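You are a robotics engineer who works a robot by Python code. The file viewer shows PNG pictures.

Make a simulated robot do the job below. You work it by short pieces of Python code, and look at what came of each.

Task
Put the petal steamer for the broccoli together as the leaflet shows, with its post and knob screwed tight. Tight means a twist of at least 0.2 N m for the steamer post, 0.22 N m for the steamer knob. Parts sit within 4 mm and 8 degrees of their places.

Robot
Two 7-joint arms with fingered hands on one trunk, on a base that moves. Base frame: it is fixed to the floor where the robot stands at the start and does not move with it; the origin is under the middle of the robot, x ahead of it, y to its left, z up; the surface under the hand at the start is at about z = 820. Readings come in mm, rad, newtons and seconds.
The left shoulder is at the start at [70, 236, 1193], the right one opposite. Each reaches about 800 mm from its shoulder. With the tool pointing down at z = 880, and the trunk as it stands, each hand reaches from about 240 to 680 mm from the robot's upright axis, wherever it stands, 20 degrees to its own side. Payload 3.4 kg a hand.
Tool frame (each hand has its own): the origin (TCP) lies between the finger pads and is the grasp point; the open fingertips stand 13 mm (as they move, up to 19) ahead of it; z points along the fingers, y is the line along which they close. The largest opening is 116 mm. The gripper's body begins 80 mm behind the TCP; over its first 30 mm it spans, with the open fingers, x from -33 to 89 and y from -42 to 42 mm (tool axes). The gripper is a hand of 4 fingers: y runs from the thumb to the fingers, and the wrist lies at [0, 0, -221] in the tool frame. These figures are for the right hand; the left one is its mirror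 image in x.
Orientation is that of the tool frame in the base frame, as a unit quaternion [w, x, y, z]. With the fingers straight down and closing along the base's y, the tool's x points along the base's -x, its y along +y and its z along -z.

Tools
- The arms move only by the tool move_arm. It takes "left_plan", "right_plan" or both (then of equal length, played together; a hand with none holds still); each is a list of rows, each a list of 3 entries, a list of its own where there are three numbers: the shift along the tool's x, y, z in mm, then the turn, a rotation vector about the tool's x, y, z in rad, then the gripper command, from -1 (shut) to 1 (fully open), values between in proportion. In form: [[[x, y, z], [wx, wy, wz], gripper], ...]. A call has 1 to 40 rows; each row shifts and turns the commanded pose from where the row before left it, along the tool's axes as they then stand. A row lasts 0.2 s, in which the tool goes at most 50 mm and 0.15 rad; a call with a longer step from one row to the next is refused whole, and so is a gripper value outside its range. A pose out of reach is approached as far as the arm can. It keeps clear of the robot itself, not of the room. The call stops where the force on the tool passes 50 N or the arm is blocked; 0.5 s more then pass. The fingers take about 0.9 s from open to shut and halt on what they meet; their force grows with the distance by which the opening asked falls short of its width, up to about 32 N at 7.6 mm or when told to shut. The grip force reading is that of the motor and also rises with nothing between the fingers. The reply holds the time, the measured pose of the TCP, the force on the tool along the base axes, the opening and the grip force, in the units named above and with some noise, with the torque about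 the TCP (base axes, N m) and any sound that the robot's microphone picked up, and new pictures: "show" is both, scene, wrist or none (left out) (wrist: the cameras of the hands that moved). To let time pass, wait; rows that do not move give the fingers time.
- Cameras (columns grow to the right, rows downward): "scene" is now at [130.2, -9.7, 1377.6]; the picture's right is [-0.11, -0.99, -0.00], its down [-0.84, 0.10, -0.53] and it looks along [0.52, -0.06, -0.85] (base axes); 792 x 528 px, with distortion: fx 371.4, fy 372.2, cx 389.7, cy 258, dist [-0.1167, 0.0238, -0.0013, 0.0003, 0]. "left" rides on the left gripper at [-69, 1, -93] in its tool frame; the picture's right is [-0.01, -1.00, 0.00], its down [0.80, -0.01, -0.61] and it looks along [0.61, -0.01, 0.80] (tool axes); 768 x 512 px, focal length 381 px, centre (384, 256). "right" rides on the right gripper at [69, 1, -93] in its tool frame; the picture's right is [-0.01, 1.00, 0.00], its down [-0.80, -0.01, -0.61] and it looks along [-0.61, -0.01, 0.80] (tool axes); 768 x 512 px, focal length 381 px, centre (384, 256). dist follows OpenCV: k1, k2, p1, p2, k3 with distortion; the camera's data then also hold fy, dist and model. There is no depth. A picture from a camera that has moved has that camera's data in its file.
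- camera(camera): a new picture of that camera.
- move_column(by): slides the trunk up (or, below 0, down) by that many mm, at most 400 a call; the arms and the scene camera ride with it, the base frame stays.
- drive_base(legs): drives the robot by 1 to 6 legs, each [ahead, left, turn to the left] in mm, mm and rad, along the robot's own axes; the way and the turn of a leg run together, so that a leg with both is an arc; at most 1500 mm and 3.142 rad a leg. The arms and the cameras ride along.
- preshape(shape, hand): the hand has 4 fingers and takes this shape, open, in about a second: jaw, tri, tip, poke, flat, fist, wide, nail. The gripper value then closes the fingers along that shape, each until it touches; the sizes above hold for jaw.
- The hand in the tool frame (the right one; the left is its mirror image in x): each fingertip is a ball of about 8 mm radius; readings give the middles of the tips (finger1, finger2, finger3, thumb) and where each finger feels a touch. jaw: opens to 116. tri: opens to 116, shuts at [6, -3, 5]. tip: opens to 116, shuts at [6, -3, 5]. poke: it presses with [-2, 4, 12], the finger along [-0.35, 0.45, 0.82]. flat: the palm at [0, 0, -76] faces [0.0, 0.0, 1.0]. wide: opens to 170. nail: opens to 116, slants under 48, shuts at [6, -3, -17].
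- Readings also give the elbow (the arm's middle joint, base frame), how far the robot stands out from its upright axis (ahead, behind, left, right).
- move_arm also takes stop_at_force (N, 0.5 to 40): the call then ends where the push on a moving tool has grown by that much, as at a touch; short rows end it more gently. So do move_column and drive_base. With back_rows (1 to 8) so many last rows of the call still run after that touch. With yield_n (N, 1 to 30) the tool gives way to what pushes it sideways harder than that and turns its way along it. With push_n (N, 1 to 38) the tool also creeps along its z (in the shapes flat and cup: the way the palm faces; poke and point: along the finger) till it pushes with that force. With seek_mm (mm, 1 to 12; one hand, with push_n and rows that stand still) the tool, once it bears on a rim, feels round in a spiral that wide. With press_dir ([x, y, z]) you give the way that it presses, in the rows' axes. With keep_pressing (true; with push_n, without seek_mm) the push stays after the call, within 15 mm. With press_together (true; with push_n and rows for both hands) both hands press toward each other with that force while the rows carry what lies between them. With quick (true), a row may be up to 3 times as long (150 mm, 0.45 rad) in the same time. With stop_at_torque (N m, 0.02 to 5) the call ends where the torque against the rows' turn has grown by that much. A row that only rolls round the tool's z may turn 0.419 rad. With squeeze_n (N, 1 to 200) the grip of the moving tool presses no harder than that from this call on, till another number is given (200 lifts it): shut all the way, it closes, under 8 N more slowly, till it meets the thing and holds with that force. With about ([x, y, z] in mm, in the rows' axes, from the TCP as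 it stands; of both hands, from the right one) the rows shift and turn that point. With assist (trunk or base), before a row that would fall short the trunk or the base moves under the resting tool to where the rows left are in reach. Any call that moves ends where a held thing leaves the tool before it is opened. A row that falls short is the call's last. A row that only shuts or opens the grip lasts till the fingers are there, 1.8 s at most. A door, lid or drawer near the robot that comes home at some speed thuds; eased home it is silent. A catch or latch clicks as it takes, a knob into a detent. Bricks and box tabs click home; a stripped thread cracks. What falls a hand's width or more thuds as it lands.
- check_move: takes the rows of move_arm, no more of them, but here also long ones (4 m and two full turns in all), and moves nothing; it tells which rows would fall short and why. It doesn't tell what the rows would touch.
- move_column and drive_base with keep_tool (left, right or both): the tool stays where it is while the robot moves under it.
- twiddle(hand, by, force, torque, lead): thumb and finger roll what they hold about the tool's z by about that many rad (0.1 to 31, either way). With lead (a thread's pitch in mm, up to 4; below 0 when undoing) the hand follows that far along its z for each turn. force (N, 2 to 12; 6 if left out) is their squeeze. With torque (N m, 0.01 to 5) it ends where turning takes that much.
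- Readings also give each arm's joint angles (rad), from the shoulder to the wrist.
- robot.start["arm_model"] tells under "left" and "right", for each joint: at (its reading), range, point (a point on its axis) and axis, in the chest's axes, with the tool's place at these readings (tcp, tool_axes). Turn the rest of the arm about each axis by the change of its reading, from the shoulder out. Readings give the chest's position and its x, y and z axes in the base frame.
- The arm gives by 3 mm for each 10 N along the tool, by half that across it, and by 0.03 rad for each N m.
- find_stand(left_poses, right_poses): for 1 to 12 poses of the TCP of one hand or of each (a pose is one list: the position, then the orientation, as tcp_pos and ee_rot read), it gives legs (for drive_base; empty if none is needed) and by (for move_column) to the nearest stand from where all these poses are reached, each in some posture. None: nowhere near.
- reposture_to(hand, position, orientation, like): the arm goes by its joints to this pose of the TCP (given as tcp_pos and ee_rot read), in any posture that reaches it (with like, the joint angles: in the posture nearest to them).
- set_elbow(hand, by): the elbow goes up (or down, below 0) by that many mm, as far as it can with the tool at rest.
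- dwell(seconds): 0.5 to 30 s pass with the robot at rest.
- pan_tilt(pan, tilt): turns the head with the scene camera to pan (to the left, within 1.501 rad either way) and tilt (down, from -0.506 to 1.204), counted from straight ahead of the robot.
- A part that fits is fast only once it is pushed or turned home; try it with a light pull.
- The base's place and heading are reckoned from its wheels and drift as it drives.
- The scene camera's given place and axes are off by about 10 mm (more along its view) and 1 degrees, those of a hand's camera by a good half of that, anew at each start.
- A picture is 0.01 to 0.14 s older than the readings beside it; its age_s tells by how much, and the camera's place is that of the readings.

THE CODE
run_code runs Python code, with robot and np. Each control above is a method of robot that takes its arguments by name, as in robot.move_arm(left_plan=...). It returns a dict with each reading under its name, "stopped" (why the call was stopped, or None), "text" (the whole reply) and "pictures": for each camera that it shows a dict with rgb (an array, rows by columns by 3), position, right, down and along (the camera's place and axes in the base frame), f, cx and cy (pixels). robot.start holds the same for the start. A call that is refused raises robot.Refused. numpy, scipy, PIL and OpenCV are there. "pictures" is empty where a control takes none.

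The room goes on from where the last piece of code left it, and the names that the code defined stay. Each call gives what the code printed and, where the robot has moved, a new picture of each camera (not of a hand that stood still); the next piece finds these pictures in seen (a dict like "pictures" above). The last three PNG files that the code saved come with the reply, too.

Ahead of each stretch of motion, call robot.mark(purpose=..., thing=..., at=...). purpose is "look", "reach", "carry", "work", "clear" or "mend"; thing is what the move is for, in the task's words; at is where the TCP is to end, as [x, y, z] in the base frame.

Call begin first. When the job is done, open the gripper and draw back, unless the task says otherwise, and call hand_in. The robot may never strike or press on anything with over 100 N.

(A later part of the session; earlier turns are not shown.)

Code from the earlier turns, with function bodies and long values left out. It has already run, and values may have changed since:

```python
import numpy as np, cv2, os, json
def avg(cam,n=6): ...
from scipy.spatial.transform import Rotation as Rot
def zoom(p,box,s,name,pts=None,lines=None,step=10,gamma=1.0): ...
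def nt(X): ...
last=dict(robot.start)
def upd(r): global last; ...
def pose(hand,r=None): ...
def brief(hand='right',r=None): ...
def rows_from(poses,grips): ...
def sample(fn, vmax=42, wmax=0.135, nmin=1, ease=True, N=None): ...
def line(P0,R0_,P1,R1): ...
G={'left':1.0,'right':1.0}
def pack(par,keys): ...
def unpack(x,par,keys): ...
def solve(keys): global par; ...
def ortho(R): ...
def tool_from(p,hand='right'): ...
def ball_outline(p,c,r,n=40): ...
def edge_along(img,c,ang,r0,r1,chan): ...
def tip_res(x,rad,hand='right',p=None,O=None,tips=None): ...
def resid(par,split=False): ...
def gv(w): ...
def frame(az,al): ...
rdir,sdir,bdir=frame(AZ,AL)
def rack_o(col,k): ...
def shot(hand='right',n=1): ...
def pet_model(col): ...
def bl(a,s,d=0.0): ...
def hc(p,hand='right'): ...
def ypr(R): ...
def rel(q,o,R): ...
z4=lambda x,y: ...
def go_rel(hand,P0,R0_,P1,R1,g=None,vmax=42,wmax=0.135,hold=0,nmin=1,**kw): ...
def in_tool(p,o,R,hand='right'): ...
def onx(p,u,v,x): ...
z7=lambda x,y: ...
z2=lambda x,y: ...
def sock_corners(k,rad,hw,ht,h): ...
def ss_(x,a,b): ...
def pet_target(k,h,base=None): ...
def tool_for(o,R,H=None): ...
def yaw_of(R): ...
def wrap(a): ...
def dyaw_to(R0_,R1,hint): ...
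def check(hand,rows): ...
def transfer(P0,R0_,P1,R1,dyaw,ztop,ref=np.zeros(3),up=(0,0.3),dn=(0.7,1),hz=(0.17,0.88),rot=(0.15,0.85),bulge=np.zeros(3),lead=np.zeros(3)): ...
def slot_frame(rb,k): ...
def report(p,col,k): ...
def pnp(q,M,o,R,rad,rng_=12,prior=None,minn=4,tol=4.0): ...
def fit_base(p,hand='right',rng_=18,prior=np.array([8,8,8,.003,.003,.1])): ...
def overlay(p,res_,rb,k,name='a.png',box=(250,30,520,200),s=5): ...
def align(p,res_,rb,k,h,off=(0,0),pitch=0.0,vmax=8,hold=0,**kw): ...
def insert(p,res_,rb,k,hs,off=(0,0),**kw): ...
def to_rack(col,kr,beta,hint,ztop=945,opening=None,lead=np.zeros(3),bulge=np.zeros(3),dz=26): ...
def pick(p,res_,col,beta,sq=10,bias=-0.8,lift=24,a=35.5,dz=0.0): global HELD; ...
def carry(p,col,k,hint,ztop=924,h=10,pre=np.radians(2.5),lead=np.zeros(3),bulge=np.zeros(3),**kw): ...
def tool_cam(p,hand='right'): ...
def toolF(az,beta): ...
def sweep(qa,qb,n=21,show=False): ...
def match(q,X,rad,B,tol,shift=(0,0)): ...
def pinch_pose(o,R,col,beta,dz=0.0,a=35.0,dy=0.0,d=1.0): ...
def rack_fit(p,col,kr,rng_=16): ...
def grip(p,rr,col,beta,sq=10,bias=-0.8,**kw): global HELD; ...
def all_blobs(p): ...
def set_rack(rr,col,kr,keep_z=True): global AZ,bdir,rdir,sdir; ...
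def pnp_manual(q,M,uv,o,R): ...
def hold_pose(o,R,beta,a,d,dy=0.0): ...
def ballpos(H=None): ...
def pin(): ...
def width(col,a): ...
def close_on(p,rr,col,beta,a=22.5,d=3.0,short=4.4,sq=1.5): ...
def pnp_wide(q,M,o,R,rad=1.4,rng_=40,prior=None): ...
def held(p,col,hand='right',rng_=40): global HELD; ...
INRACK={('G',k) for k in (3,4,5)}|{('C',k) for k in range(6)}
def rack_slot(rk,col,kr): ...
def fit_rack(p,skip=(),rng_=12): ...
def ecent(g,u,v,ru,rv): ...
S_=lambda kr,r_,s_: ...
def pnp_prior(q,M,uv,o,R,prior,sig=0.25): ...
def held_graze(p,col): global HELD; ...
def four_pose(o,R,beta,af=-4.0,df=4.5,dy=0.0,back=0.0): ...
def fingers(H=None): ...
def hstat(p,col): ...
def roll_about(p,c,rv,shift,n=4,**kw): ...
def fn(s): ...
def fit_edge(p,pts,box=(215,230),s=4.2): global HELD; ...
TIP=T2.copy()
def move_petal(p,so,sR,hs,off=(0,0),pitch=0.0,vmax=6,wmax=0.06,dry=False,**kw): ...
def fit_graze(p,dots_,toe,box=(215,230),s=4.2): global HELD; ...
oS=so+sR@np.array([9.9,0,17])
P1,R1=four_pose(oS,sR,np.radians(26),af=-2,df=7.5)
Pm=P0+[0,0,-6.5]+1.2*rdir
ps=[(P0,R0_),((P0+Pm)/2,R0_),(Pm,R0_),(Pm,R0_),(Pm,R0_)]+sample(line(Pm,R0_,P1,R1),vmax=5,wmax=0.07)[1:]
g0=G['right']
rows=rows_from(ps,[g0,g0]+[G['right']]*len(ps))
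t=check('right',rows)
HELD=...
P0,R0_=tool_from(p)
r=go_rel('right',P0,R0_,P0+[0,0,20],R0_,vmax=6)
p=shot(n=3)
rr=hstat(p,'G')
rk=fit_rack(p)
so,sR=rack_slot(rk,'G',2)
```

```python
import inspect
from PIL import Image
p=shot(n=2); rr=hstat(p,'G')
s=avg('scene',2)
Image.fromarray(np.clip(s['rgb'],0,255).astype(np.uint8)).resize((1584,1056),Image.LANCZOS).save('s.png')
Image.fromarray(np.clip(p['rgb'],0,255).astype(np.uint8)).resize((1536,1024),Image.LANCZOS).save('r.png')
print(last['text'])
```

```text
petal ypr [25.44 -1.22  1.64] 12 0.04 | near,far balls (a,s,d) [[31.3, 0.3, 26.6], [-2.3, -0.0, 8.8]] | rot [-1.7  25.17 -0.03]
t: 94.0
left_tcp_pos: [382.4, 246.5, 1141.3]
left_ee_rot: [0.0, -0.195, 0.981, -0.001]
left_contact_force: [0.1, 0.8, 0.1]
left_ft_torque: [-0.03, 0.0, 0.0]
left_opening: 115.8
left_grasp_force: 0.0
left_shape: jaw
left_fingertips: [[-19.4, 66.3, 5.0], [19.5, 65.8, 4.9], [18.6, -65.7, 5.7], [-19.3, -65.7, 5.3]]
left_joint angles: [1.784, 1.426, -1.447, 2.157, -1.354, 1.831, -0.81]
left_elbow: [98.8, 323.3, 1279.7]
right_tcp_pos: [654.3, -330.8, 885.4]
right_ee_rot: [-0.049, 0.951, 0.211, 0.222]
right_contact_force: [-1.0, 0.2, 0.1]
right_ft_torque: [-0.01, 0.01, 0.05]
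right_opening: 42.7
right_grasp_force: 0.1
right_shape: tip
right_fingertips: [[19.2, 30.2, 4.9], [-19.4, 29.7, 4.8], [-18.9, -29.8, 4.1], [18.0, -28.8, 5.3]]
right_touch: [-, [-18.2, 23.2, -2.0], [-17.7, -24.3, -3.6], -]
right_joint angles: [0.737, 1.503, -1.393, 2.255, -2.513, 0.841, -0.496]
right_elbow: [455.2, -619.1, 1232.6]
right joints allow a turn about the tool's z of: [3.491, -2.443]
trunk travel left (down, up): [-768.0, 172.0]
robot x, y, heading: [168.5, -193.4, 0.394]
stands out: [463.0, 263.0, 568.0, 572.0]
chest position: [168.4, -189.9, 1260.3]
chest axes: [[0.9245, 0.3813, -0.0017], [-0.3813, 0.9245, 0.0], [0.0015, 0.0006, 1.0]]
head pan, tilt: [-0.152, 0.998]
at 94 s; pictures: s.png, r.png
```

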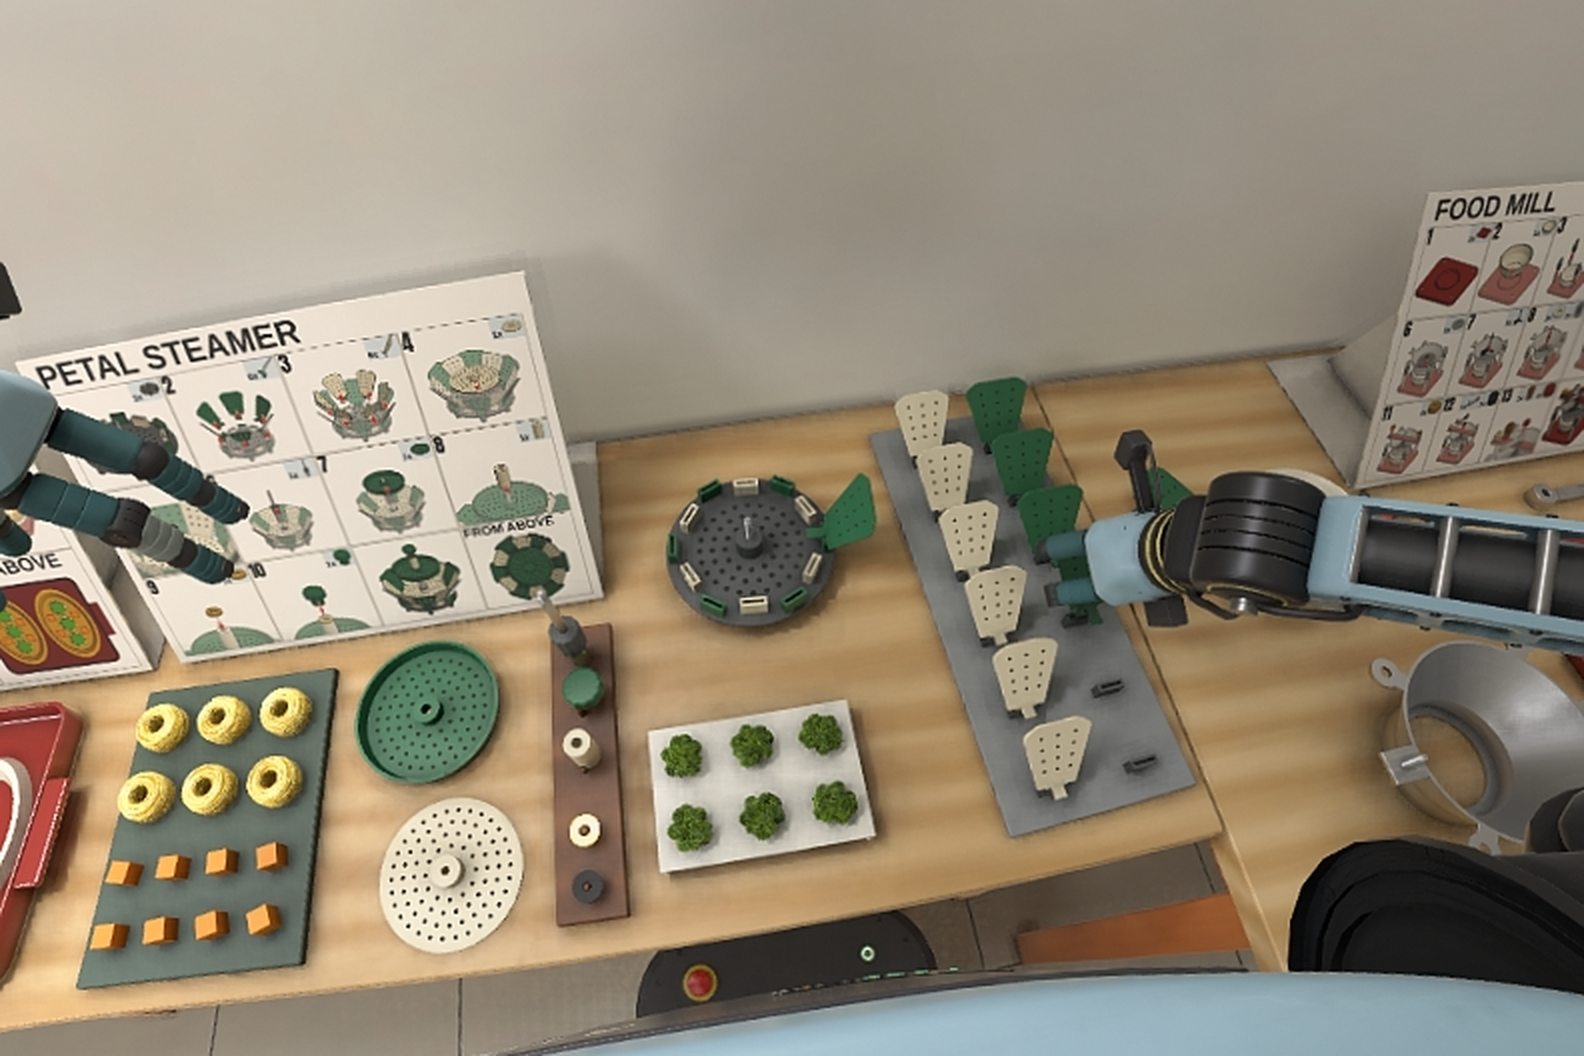

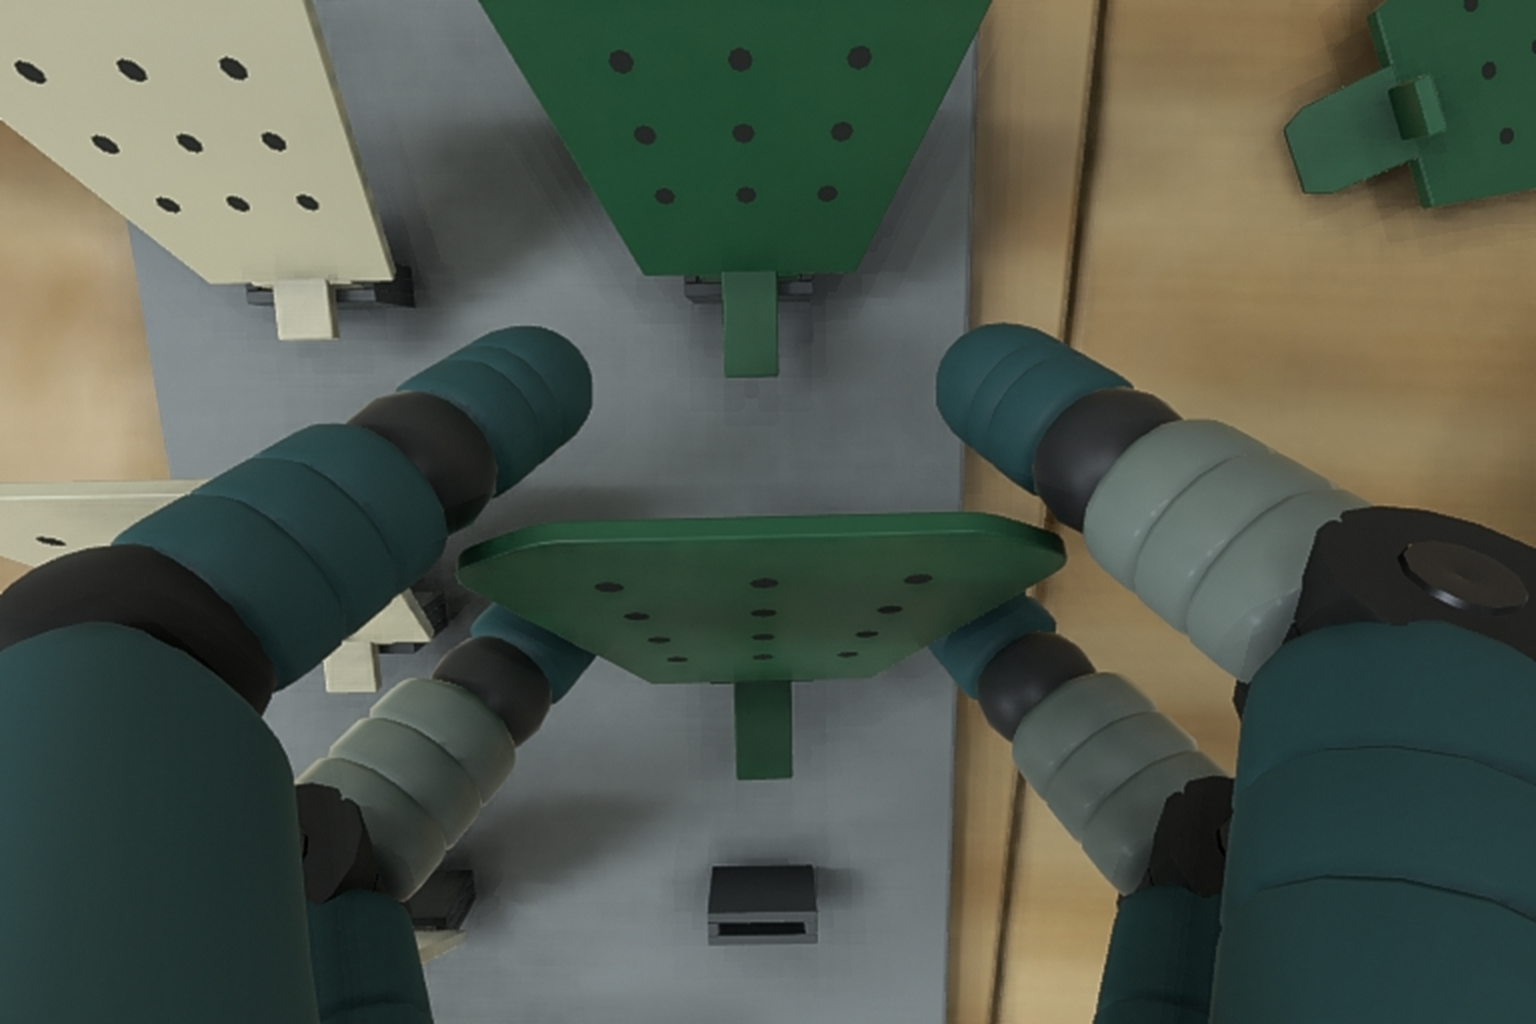

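```python
def sample2(fn,vmax=30,wmax=0.13,ramp=3,nmin=1):
    ss=np.linspace(0,1,401); ps=[fn(s) for s in ss]
    c=np.r_[0,np.cumsum([max(np.linalg.norm(b[0]-a[0])/vmax,np.linalg.norm(Rot.from_matrix(a[1].T@b[1]).as_rotvec())/wmax,1e-9) for a,b in zip(ps[:-1],ps[1:])])]
    n=nmin
    while True:
        i=np.arange(n); w=np.minimum(1,np.minimum(i+1,n-i)/(ramp+1.0))
        if w.sum()>=c[-1]: break
        n+=1
    u=np.r_[0,np.cumsum(w)]/w.sum()*c[-1]
    return [fn(s) for s in np.interp(u,c,ss)]
NAME={'G':'green petal','C':'cream petal'}
def carry(p,col,k,hint,ztop=924,h=10,pitch=0.0,off=0.0,lead=np.zeros(3),bulge=np.zeros(3),vmax=32,wmax=0.135,dry=False,**kw):
    P0,R0_=tool_from(p); o,R=pet_target(k,h); tip=o+R@TIP+R@np.array([off,0,0]); R=R@Rot.from_rotvec([0,pitch,0]).as_matrix(); o=tip-R@TIP
    P1,R1=tool_for(o,R); ref=HELD[0]+HELD[1]@TIP
    fn=transfer(P0,R0_,P1,R1,dyaw_to(R0_,R1,hint),ztop,ref,lead=lead,bulge=bulge,**{**dict(up=(0,0.25),dn=(0.78,1),hz=(0.15,0.88),rot=(0.08,0.88)),**kw})
    ps=sample2(fn,vmax=vmax,wmax=wmax,ramp=2); rows=rows_from(ps,[G['right']]*len(ps)); print(len(rows),'rows')
    t=check('right',rows)
    if dry: print(t); return ps
    if 'fall short' in t: print(t); return None
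    robot.mark(purpose="carry",thing=NAME[col],at=(P1-[0,0,h+15]).round(1).tolist())
    r=upd(robot.move_arm(right_plan=rows)); brief()
    p=shot(n=2); return (p,)+report(p,col,k)
ps=carry(p,'G',-4,-2.77,dry=True)
ref=HELD[0]+HELD[1]@TIP
for P,R in ps[::2]: print(nt(P+R@ref).round(0), nt(P).round(0), round(np.degrees(yaw_of(R))))
```

```text
26 rows
every row is in reach
right fingertips at the last pose, as now bent (base frame): [[523.0, -102.0, 911.0], [547.0, -76.0, 895.0], [591.0, -117.0, 895.0], [567.0, -141.0, 909.0]]
[ 443. -561.  845.] [ 474. -561.  884.] -155
[ 443. -561.  877.] [ 474. -561.  915.] -155
[ 444. -557.  921.] [ 474. -562.  960.] -165
[ 448. -538.  924.] [ 476. -551.  963.] -181
[ 453. -516.  924.] [ 477. -535.  963.] -196
[ 459. -491.  924.] [ 477. -516.  962.] -211
[ 465. -466.  924.] [ 475. -494.  962.] -226
[ 470. -439.  924.] [ 474. -470.  962.] -241
[ 476. -412.  924.] [ 472. -442.  962.] -256
[ 483. -384.  924.] [ 470. -412.  962.] 89
[ 489. -356.  924.] [ 469. -380.  962.] 73
[ 495. -327.  924.] [ 470. -346.  962.] 58
[ 500. -305.  900.] [ 472. -318.  938.] 47
[ 500. -305.  868.] [ 472. -318.  906.] 47
at 94 s; pictures: scene
```

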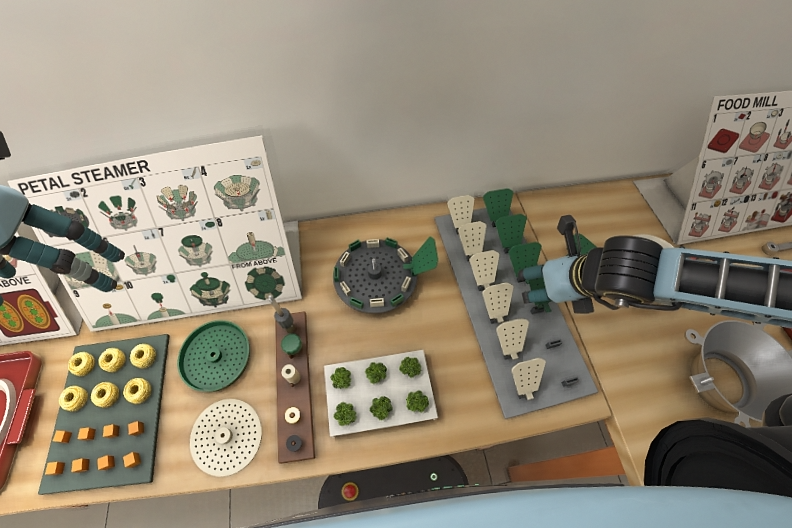

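```python
INRACK.discard(('G',2))
out=carry(p,'G',-4,-2.77,vmax=26)
p,res_,rb,e,a=out; print(fingers(), last['right_touch'])
overlay(p,res_,rb,-4,box=(250,230,520,430))
```

```text
27 rows
t 100.7 stop None P [557.6, -108.4, 906.6] F [0.6, -1.4, -1.2] T [0.0, 0.0, -0.01] open 42.7 gf 0.1
   q [1.272, 0.314, -1.651, 1.398, -1.527, 1.679, 2.246] chest [169.0, -189.2, 1262.0] ['right_touch: [-, [-18.2, 24.9, -2.1], [-18.0, -25.7, -3.0], -]']
tip-slot [-1.82 -4.06 11.28] ypr [-0.32  0.11 -0.29] pinch [ 10.9    0.99 -19.66] n 12 42 rms 0.06 0.04
[[31.2, 0.4, 26.9], [-2.4, 0.2, 9.2]] [None, [-18.2, 24.9, -2.1], [-18.0, -25.7, -3.0], None]
at 101 s; pictures: scene, right, a.png
```

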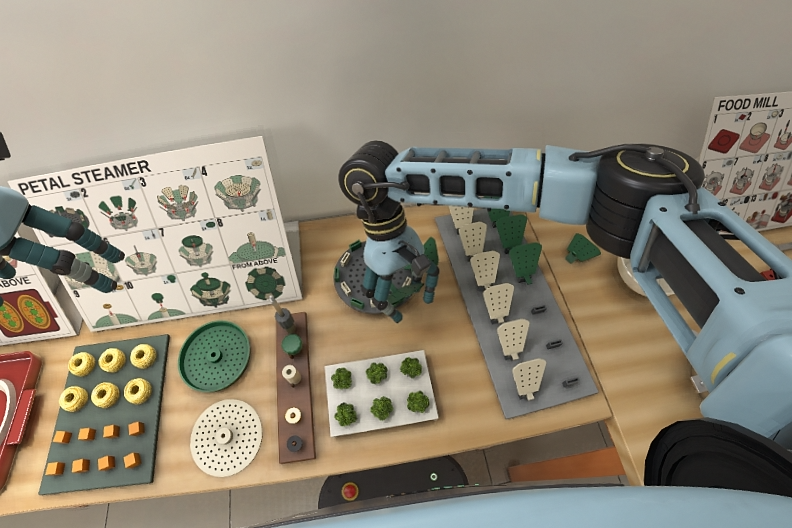

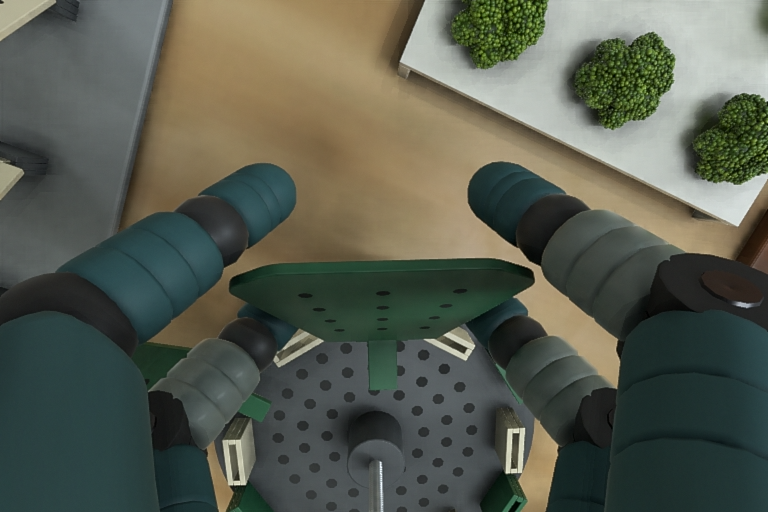

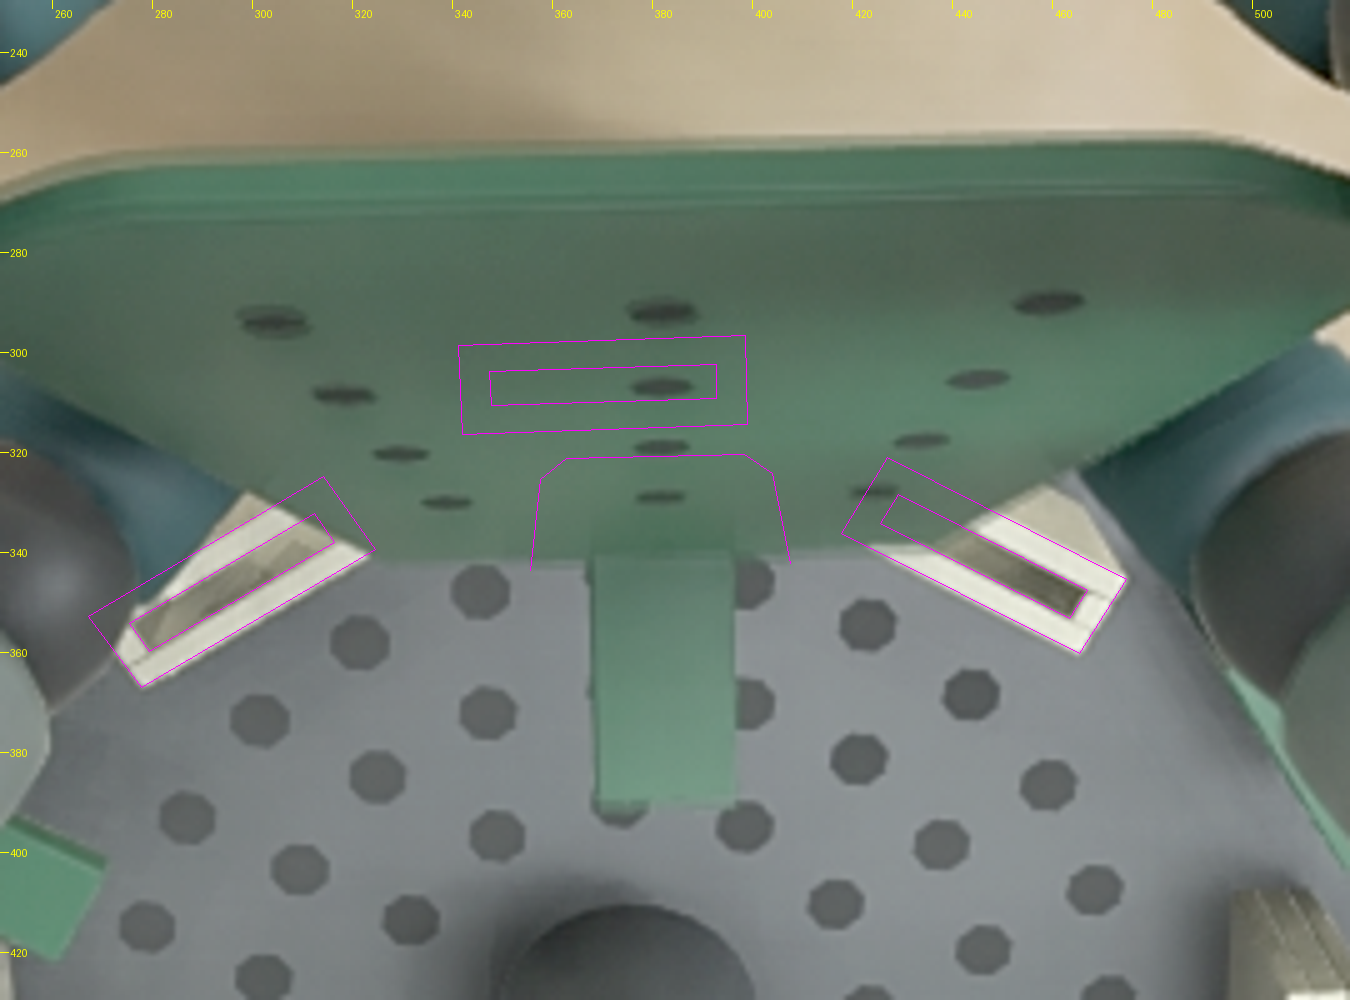

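```python
p=shot(n=3); res_,rb,e,a=report(p,'G',-4)
print('base',rb[0],ypr(rb[1]))
align(p,res_,rb,-4,2.5,vmax=6); brief()
p=shot(n=1); p=shot(n=3); res_,rb,e,a=report(p,'G',-4)
```

```text
tip-slot [-1.42 -3.94 11.09] ypr [-0.14 -0.44 -0.01] pinch [ 10.8    1.1  -19.82] n 12 42 rms 0.05 0.04
base [629.25 -36.97 843.31] [-12.65  -0.1   -0.11]
t 102.0 stop None P [560.7, -110.8, 899.0] F [-0.7, 0.3, -0.5] T [0.03, -0.02, 0.0] open 42.2 gf 0.0
   q [1.262, 0.321, -1.662, 1.395, -1.545, 1.662, 2.238] chest [169.0, -189.1, 1262.0] ['right_touch: [-, [-17.6, 23.9, -2.0], [-18.0, -25.4, -3.5], -]']
tip-slot [-2.1   0.62  2.84] ypr [-0.39  1.18 -0.04] pinch [ 11.12   0.67 -19.47] n 12 42 rms 0.06 0.04
at 102 s; pictures: scene, right
```

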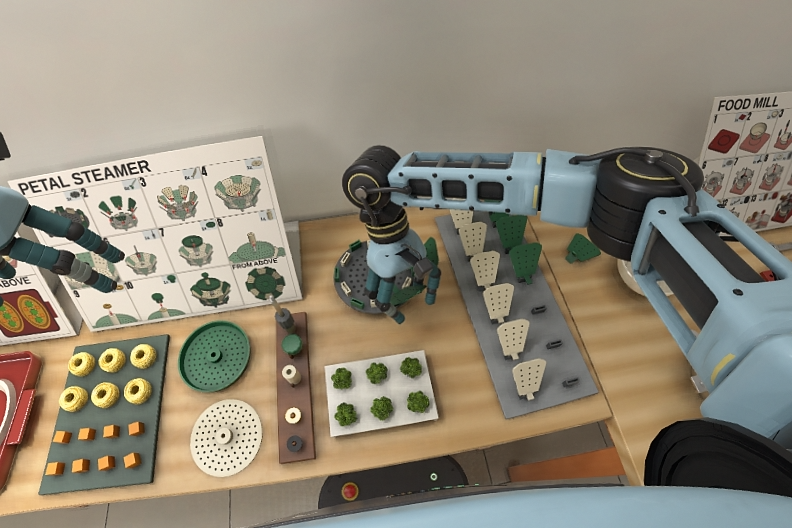

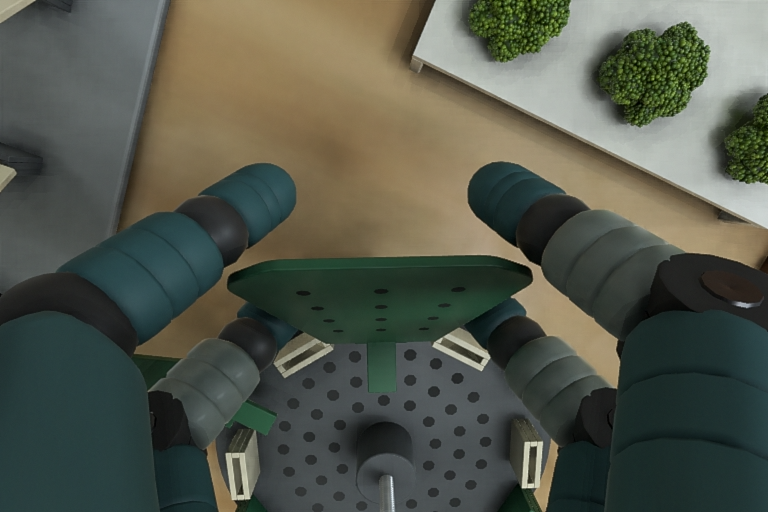

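```python
p=shot(n=3); res_,rb,e,a=report(p,'G',-4)
def nudge(p,rb,k,d,n=1,**kw):
    # pure shift d (slot axes) in n rows
    so,sR=slot_frame(rb,k); P0,R0_=tool_from(p); v=R0_.T@(sR@np.array(d,float))/n
    return upd(robot.move_arm(right_plan=[[v.tolist(),[0,0,0],G['right']]]*n,**kw))
nudge(p,rb,-4,[-e[0],-e[1],1.2-e[2]]); brief()
p=shot(n=1); p=shot(n=3); res_,rb,e,a=report(p,'G',-4); print(fingers())
```

```text
tip-slot [-2.08  0.64  2.86] ypr [-0.39  1.18 -0.03] pinch [ 11.14   0.67 -19.49] n 12 42 rms 0.06 0.04
t 102.7 stop None P [557.4, -111.4, 896.7] F [0.5, -0.6, -0.1] T [0.02, -0.01, -0.02] open 42.2 gf 0.1
   q [1.258, 0.321, -1.663, 1.4, -1.546, 1.658, 2.243] chest [169.0, -189.1, 1262.0] ['right_touch: [-, [-17.5, 24.7, -1.8], [-17.8, -24.8, -2.7], -]']
tip-slot [-0.02 -0.43  1.03] ypr [-0.2   0.84  0.05] pinch [ 11.02   0.78 -19.54] n 10 39 rms 0.05 0.04
[[31.3, 0.2, 26.7], [-2.4, 0.0, 9.3]]
at 103 s; pictures: scene
```

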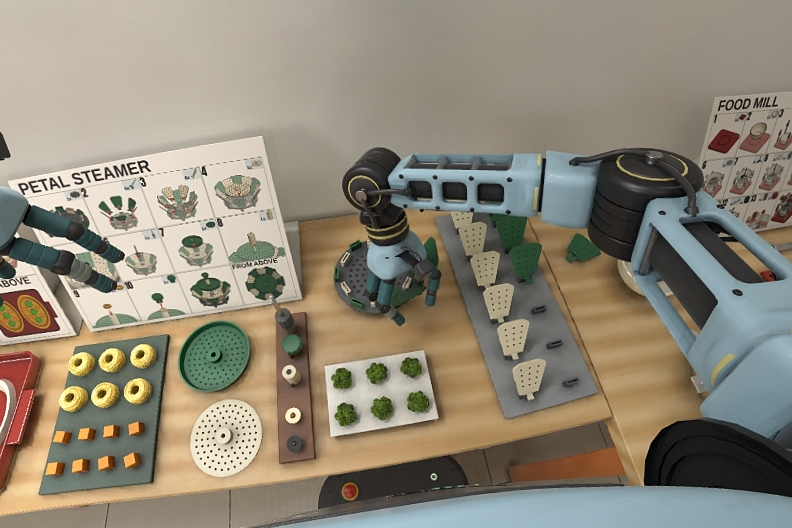

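```python
nudge(p,rb,-4,[0,0.3,-5],n=2); brief()
p=shot(n=1); p=shot(n=3); res_,rb,e,a=report(p,'G',-4); print(fingers())
```

```text
t 103.6 stop None P [557.4, -113.1, 892.3] F [0.7, 0.7, -0.8] T [-0.01, 0.02, 0.0] open 42.2 gf 0.1
   q [1.251, 0.323, -1.669, 1.395, -1.552, 1.651, 2.238] chest [169.0, -189.1, 1262.0] ['right_touch: [-, [-17.4, 25.3, -3.6], [-18.1, -24.0, -3.7], -]']
tip-slot [-0.08  0.09 -2.77] ypr [-0.67  2.49 -0.47] pinch [ 11.28   0.82 -19.18] n 12 36 rms 0.07 0.05
[[32.0, 0.5, 26.4], [-2.3, 0.3, 9.9]]
at 104 s; pictures: scene, right
```

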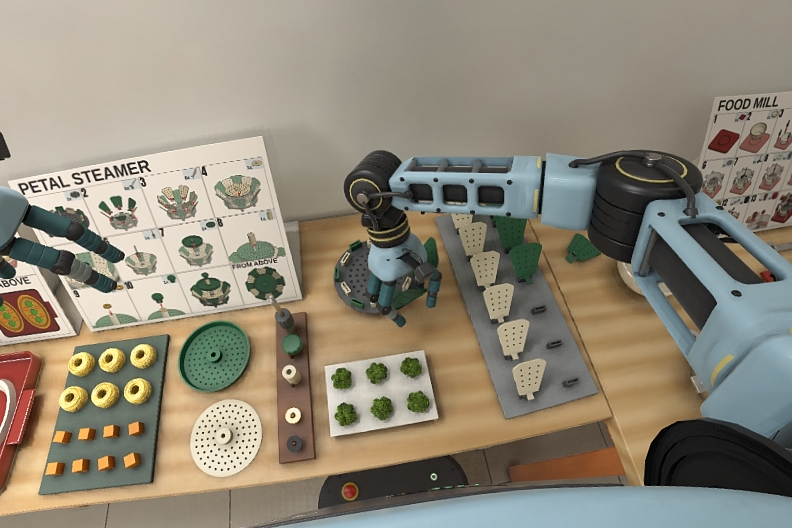

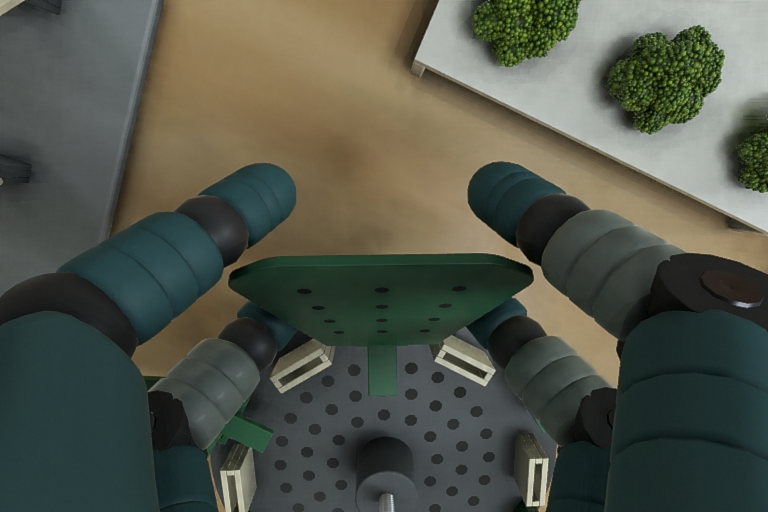

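```python
nudge(p,rb,-4,[-0.8,0,-13.5],n=4); brief()
p=shot(n=1); p=shot(n=3); res_,rb,e,a=report(p,'G',-4); print(fingers())
```

```text
t 105.0 stop None P [559.4, -113.8, 879.7] F [0.7, 0.5, 0.9] T [-0.01, -0.02, -0.08] open 42.2 gf 0.0
   q [1.23, 0.311, -1.682, 1.36, -1.569, 1.628, 2.218] chest [169.0, -189.1, 1262.0] []
tip-slot [-0.38  0.35 -9.49] ypr [-0.02  1.52 -0.24] pinch [ 13.96   1.45 -26.94] n 11 30 rms 0.06 0.04
[[25.7, 0.7, 32.1], [-8.3, 0.8, 15.1]]
at 105 s; pictures: scene, right
```

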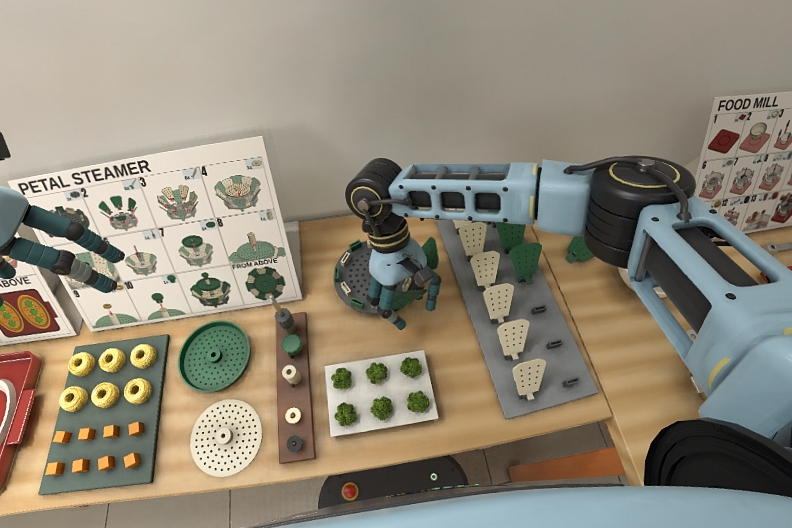

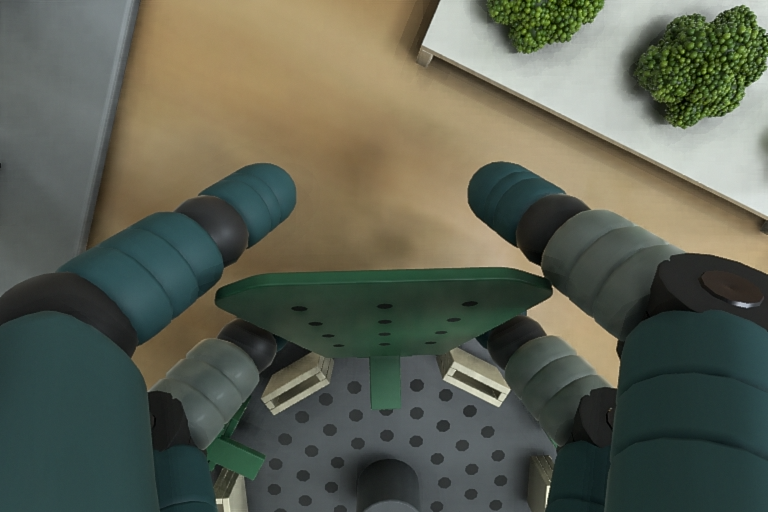

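```python
robot.mark(purpose="work",thing="green petal",at=(pose('right')[0]-[0,0,6]).round(1).tolist())
G['right']=gv(36)
r=upd(robot.move_arm(right_plan=[[[0,0.8,0],[0,0,0],G['right']]]+[[[0,0,0],[0,0,0],G['right']]],squeeze_n=1)); brief(); print(r['right_fingertips'])
p=shot(n=1); p=shot(n=3); res_,rb,e,a=report(p,'G',-4); print(fingers())
```

```text
t 105.8 stop None P [558.8, -112.3, 877.3] F [0.3, -0.5, -0.5] T [-0.02, 0.03, 0.0] open 35.9 gf 0.0
   q [1.23, 0.305, -1.681, 1.356, -1.567, 1.628, 2.218] chest [169.0, -189.0, 1262.0] ['right_touch: [-, [-18.0, 23.4, -7.2], -, -]']
[[18.7, 27.0, 5.7], [-19.3, 26.7, 4.9], [-18.9, -27.0, 4.2], [18.0, -27.3, 5.3]]
tip-slot [ -0.29   0.27 -12.1 ] ypr [ 0.03  0.   -0.27] pinch [ 12.42   0.26 -25.82] n 11 32 rms 0.07 0.05
[[26.7, -0.4, 31.5], [-6.8, -0.3, 13.6]]
at 106 s; pictures: scene, right
```

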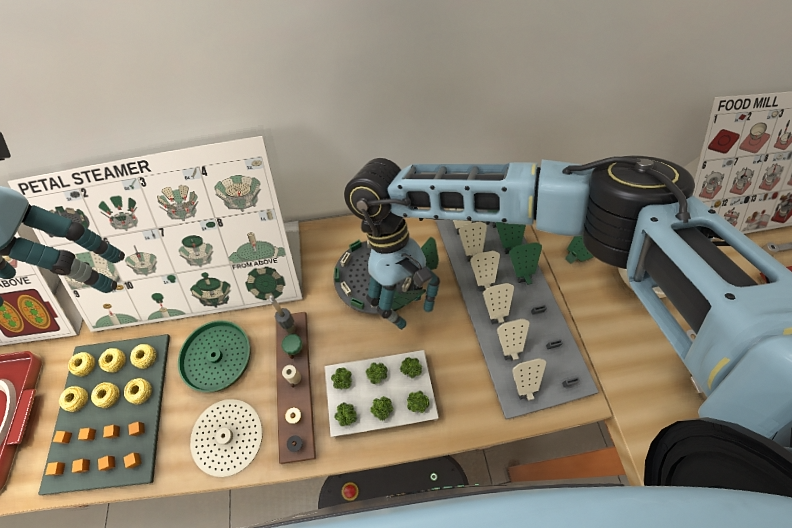

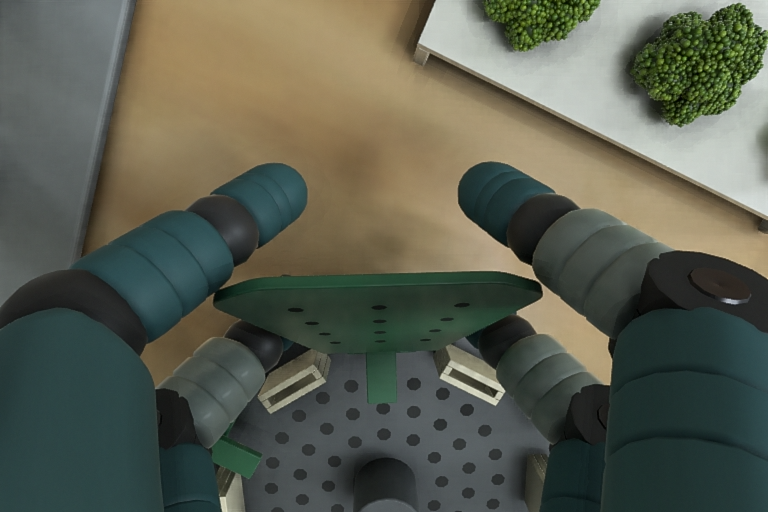

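```python
nudge(p,rb,-4,[-1.0,0,-5],n=2); brief()
p=shot(n=1); p=shot(n=3); res_,rb,e,a=report(p,'G',-4); print(fingers(),rb[0],ypr(rb[1]))
```

```text
t 106.9 stop None P [559.1, -111.4, 872.5] F [0.3, -0.6, -1.1] T [0.01, -0.02, 0.01] open 36.2 gf 0.0
   q [1.223, 0.298, -1.686, 1.34, -1.573, 1.621, 2.21] chest [169.0, -189.1, 1262.0] []
tip-slot [ -0.28  -0.01 -15.66] ypr [-0.02 -1.8  -0.07] pinch [ 12.25   1.11 -28.34] n 9 29 rms 0.07 0.04
[[24.7, 0.3, 33.5], [-8.2, 0.3, 14.6]] [629.58 -36.49 843.35] [-12.61  -0.08  -0.04]
at 107 s; pictures: scene, right
```

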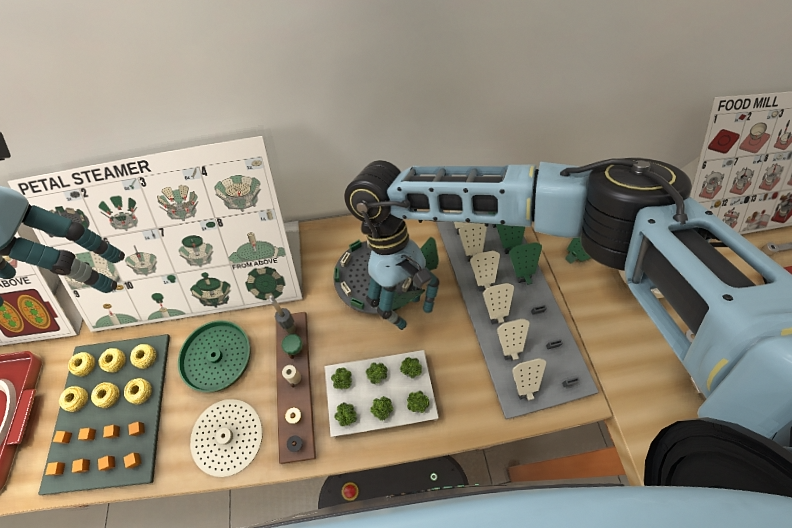

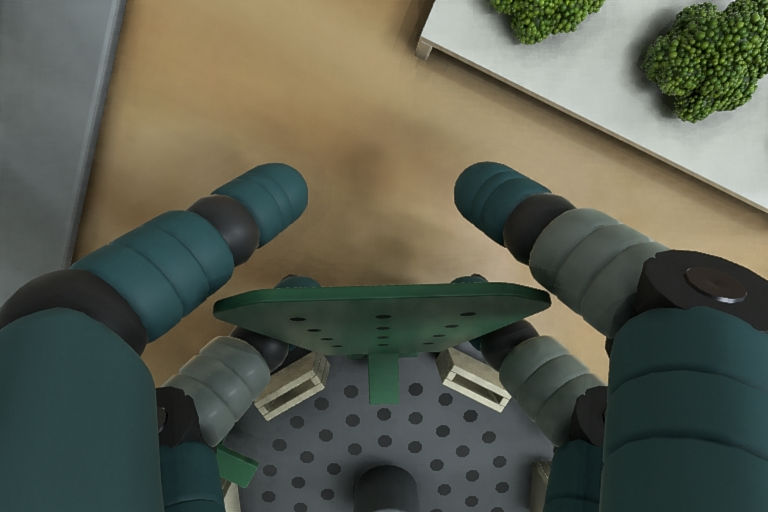

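```python
BASE=[rb[0].copy(),np.radians(ypr(rb[1])[0])]
PLACED={-2:'G',-4:'G'}
p36=p
zoom(p,(384,140,768,512),3,'a.png',step=20,gamma=0.7)
zoom(p,(0,140,384,512),3,'b.png',step=20,gamma=0.7)
print(last['right_fingertips'])
```

```text
[[19.1, 26.3, 5.3], [-18.7, 25.8, 3.7], [-19.1, -25.9, 4.7], [18.0, -25.5, 5.2]]
at 107 s; pictures: a.png, b.png
```

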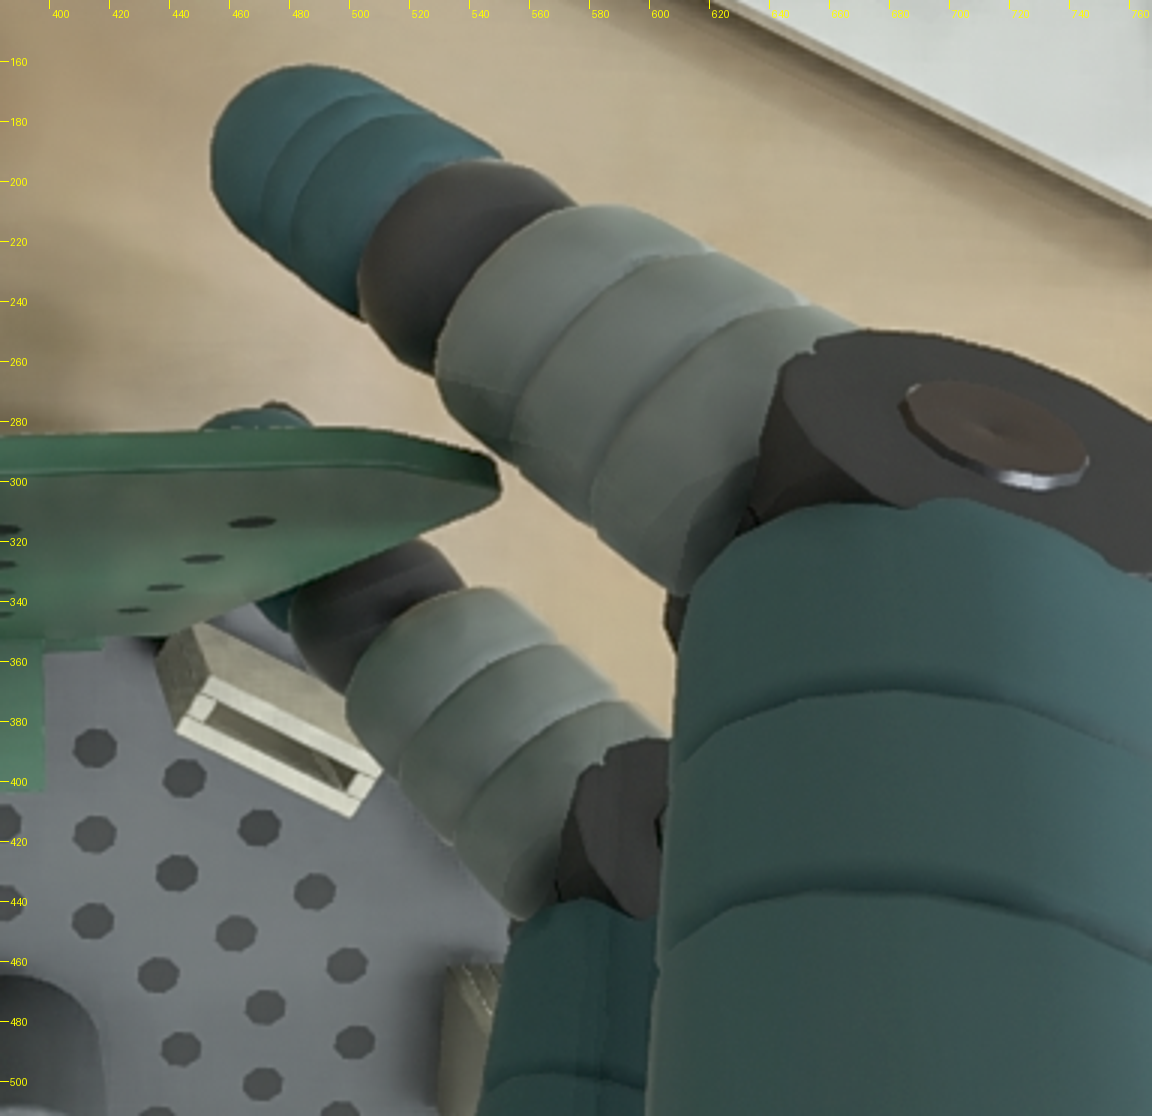

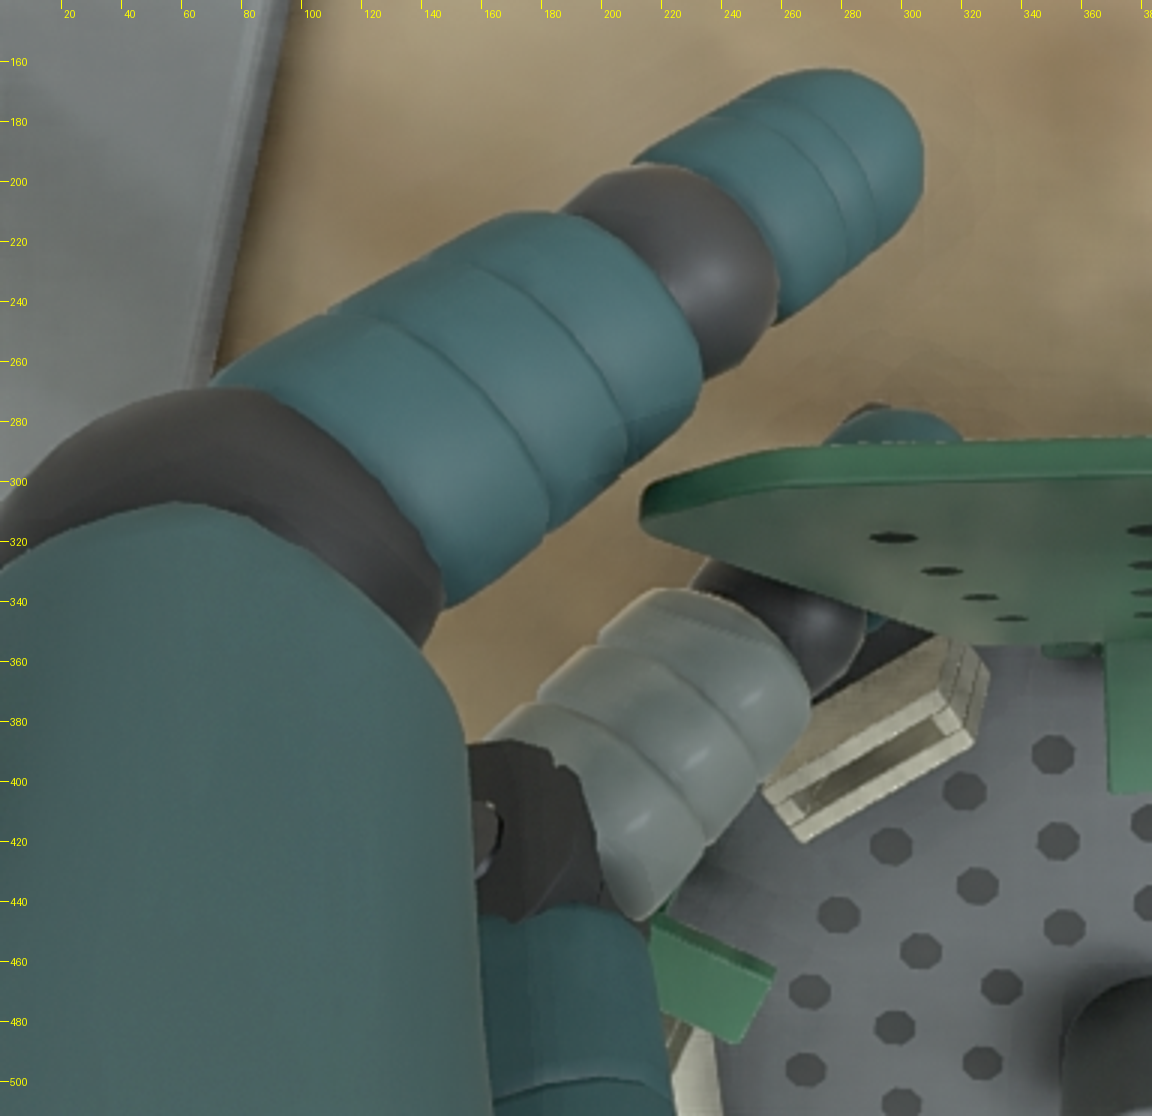

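```python
qc=tool_cam(p36); print(qc['position'])
for nm,(u,v,rp),x in [('ball',(486,193,32),19),('DIP',(545,232,41),19),('mid1',(588,258,48),19),('mid2',(617,278,51),19),('pin',(715,283,0),29),('pin',(715,283,0),31),('tball',(275,195,32),19),('tDIP',(216,234,41),19),('tPIP',(65,345,78),19),('farDIP',(511,348,29),-19),('farpin',(622,418,0),-8)]:
    X=onx(qc,u,v,x); print(nm,X.round(1),'r',round(rp*np.dot(X-qc['position'],qc['along'])/381,1))
```

```text
[ 65.54   1.69 -81.58]
ball [19.  27.6  5.1] r 8.2
DIP [ 19.   36.5 -12.9] r 8.9
mid1 [ 19.   41.8 -22.2] r 9.5
mid2 [ 19.   44.5 -28.3] r 9.4
pin [ 29.   48.6 -41.1] r 0.0
pin [ 31.   46.  -43.3] r 0.0
tball [ 19.  -26.2   5.4] r 8.2
tDIP [ 19.  -35.3 -12.1] r 9.0
tPIP [ 19.  -48.3 -42.6] r 12.2
farDIP [-19.   36.2 -13.6] r 8.0
farpin [ -8.   49.3 -40.4] r 0.0
at 107 s; pictures: none, as the robot has not moved
```

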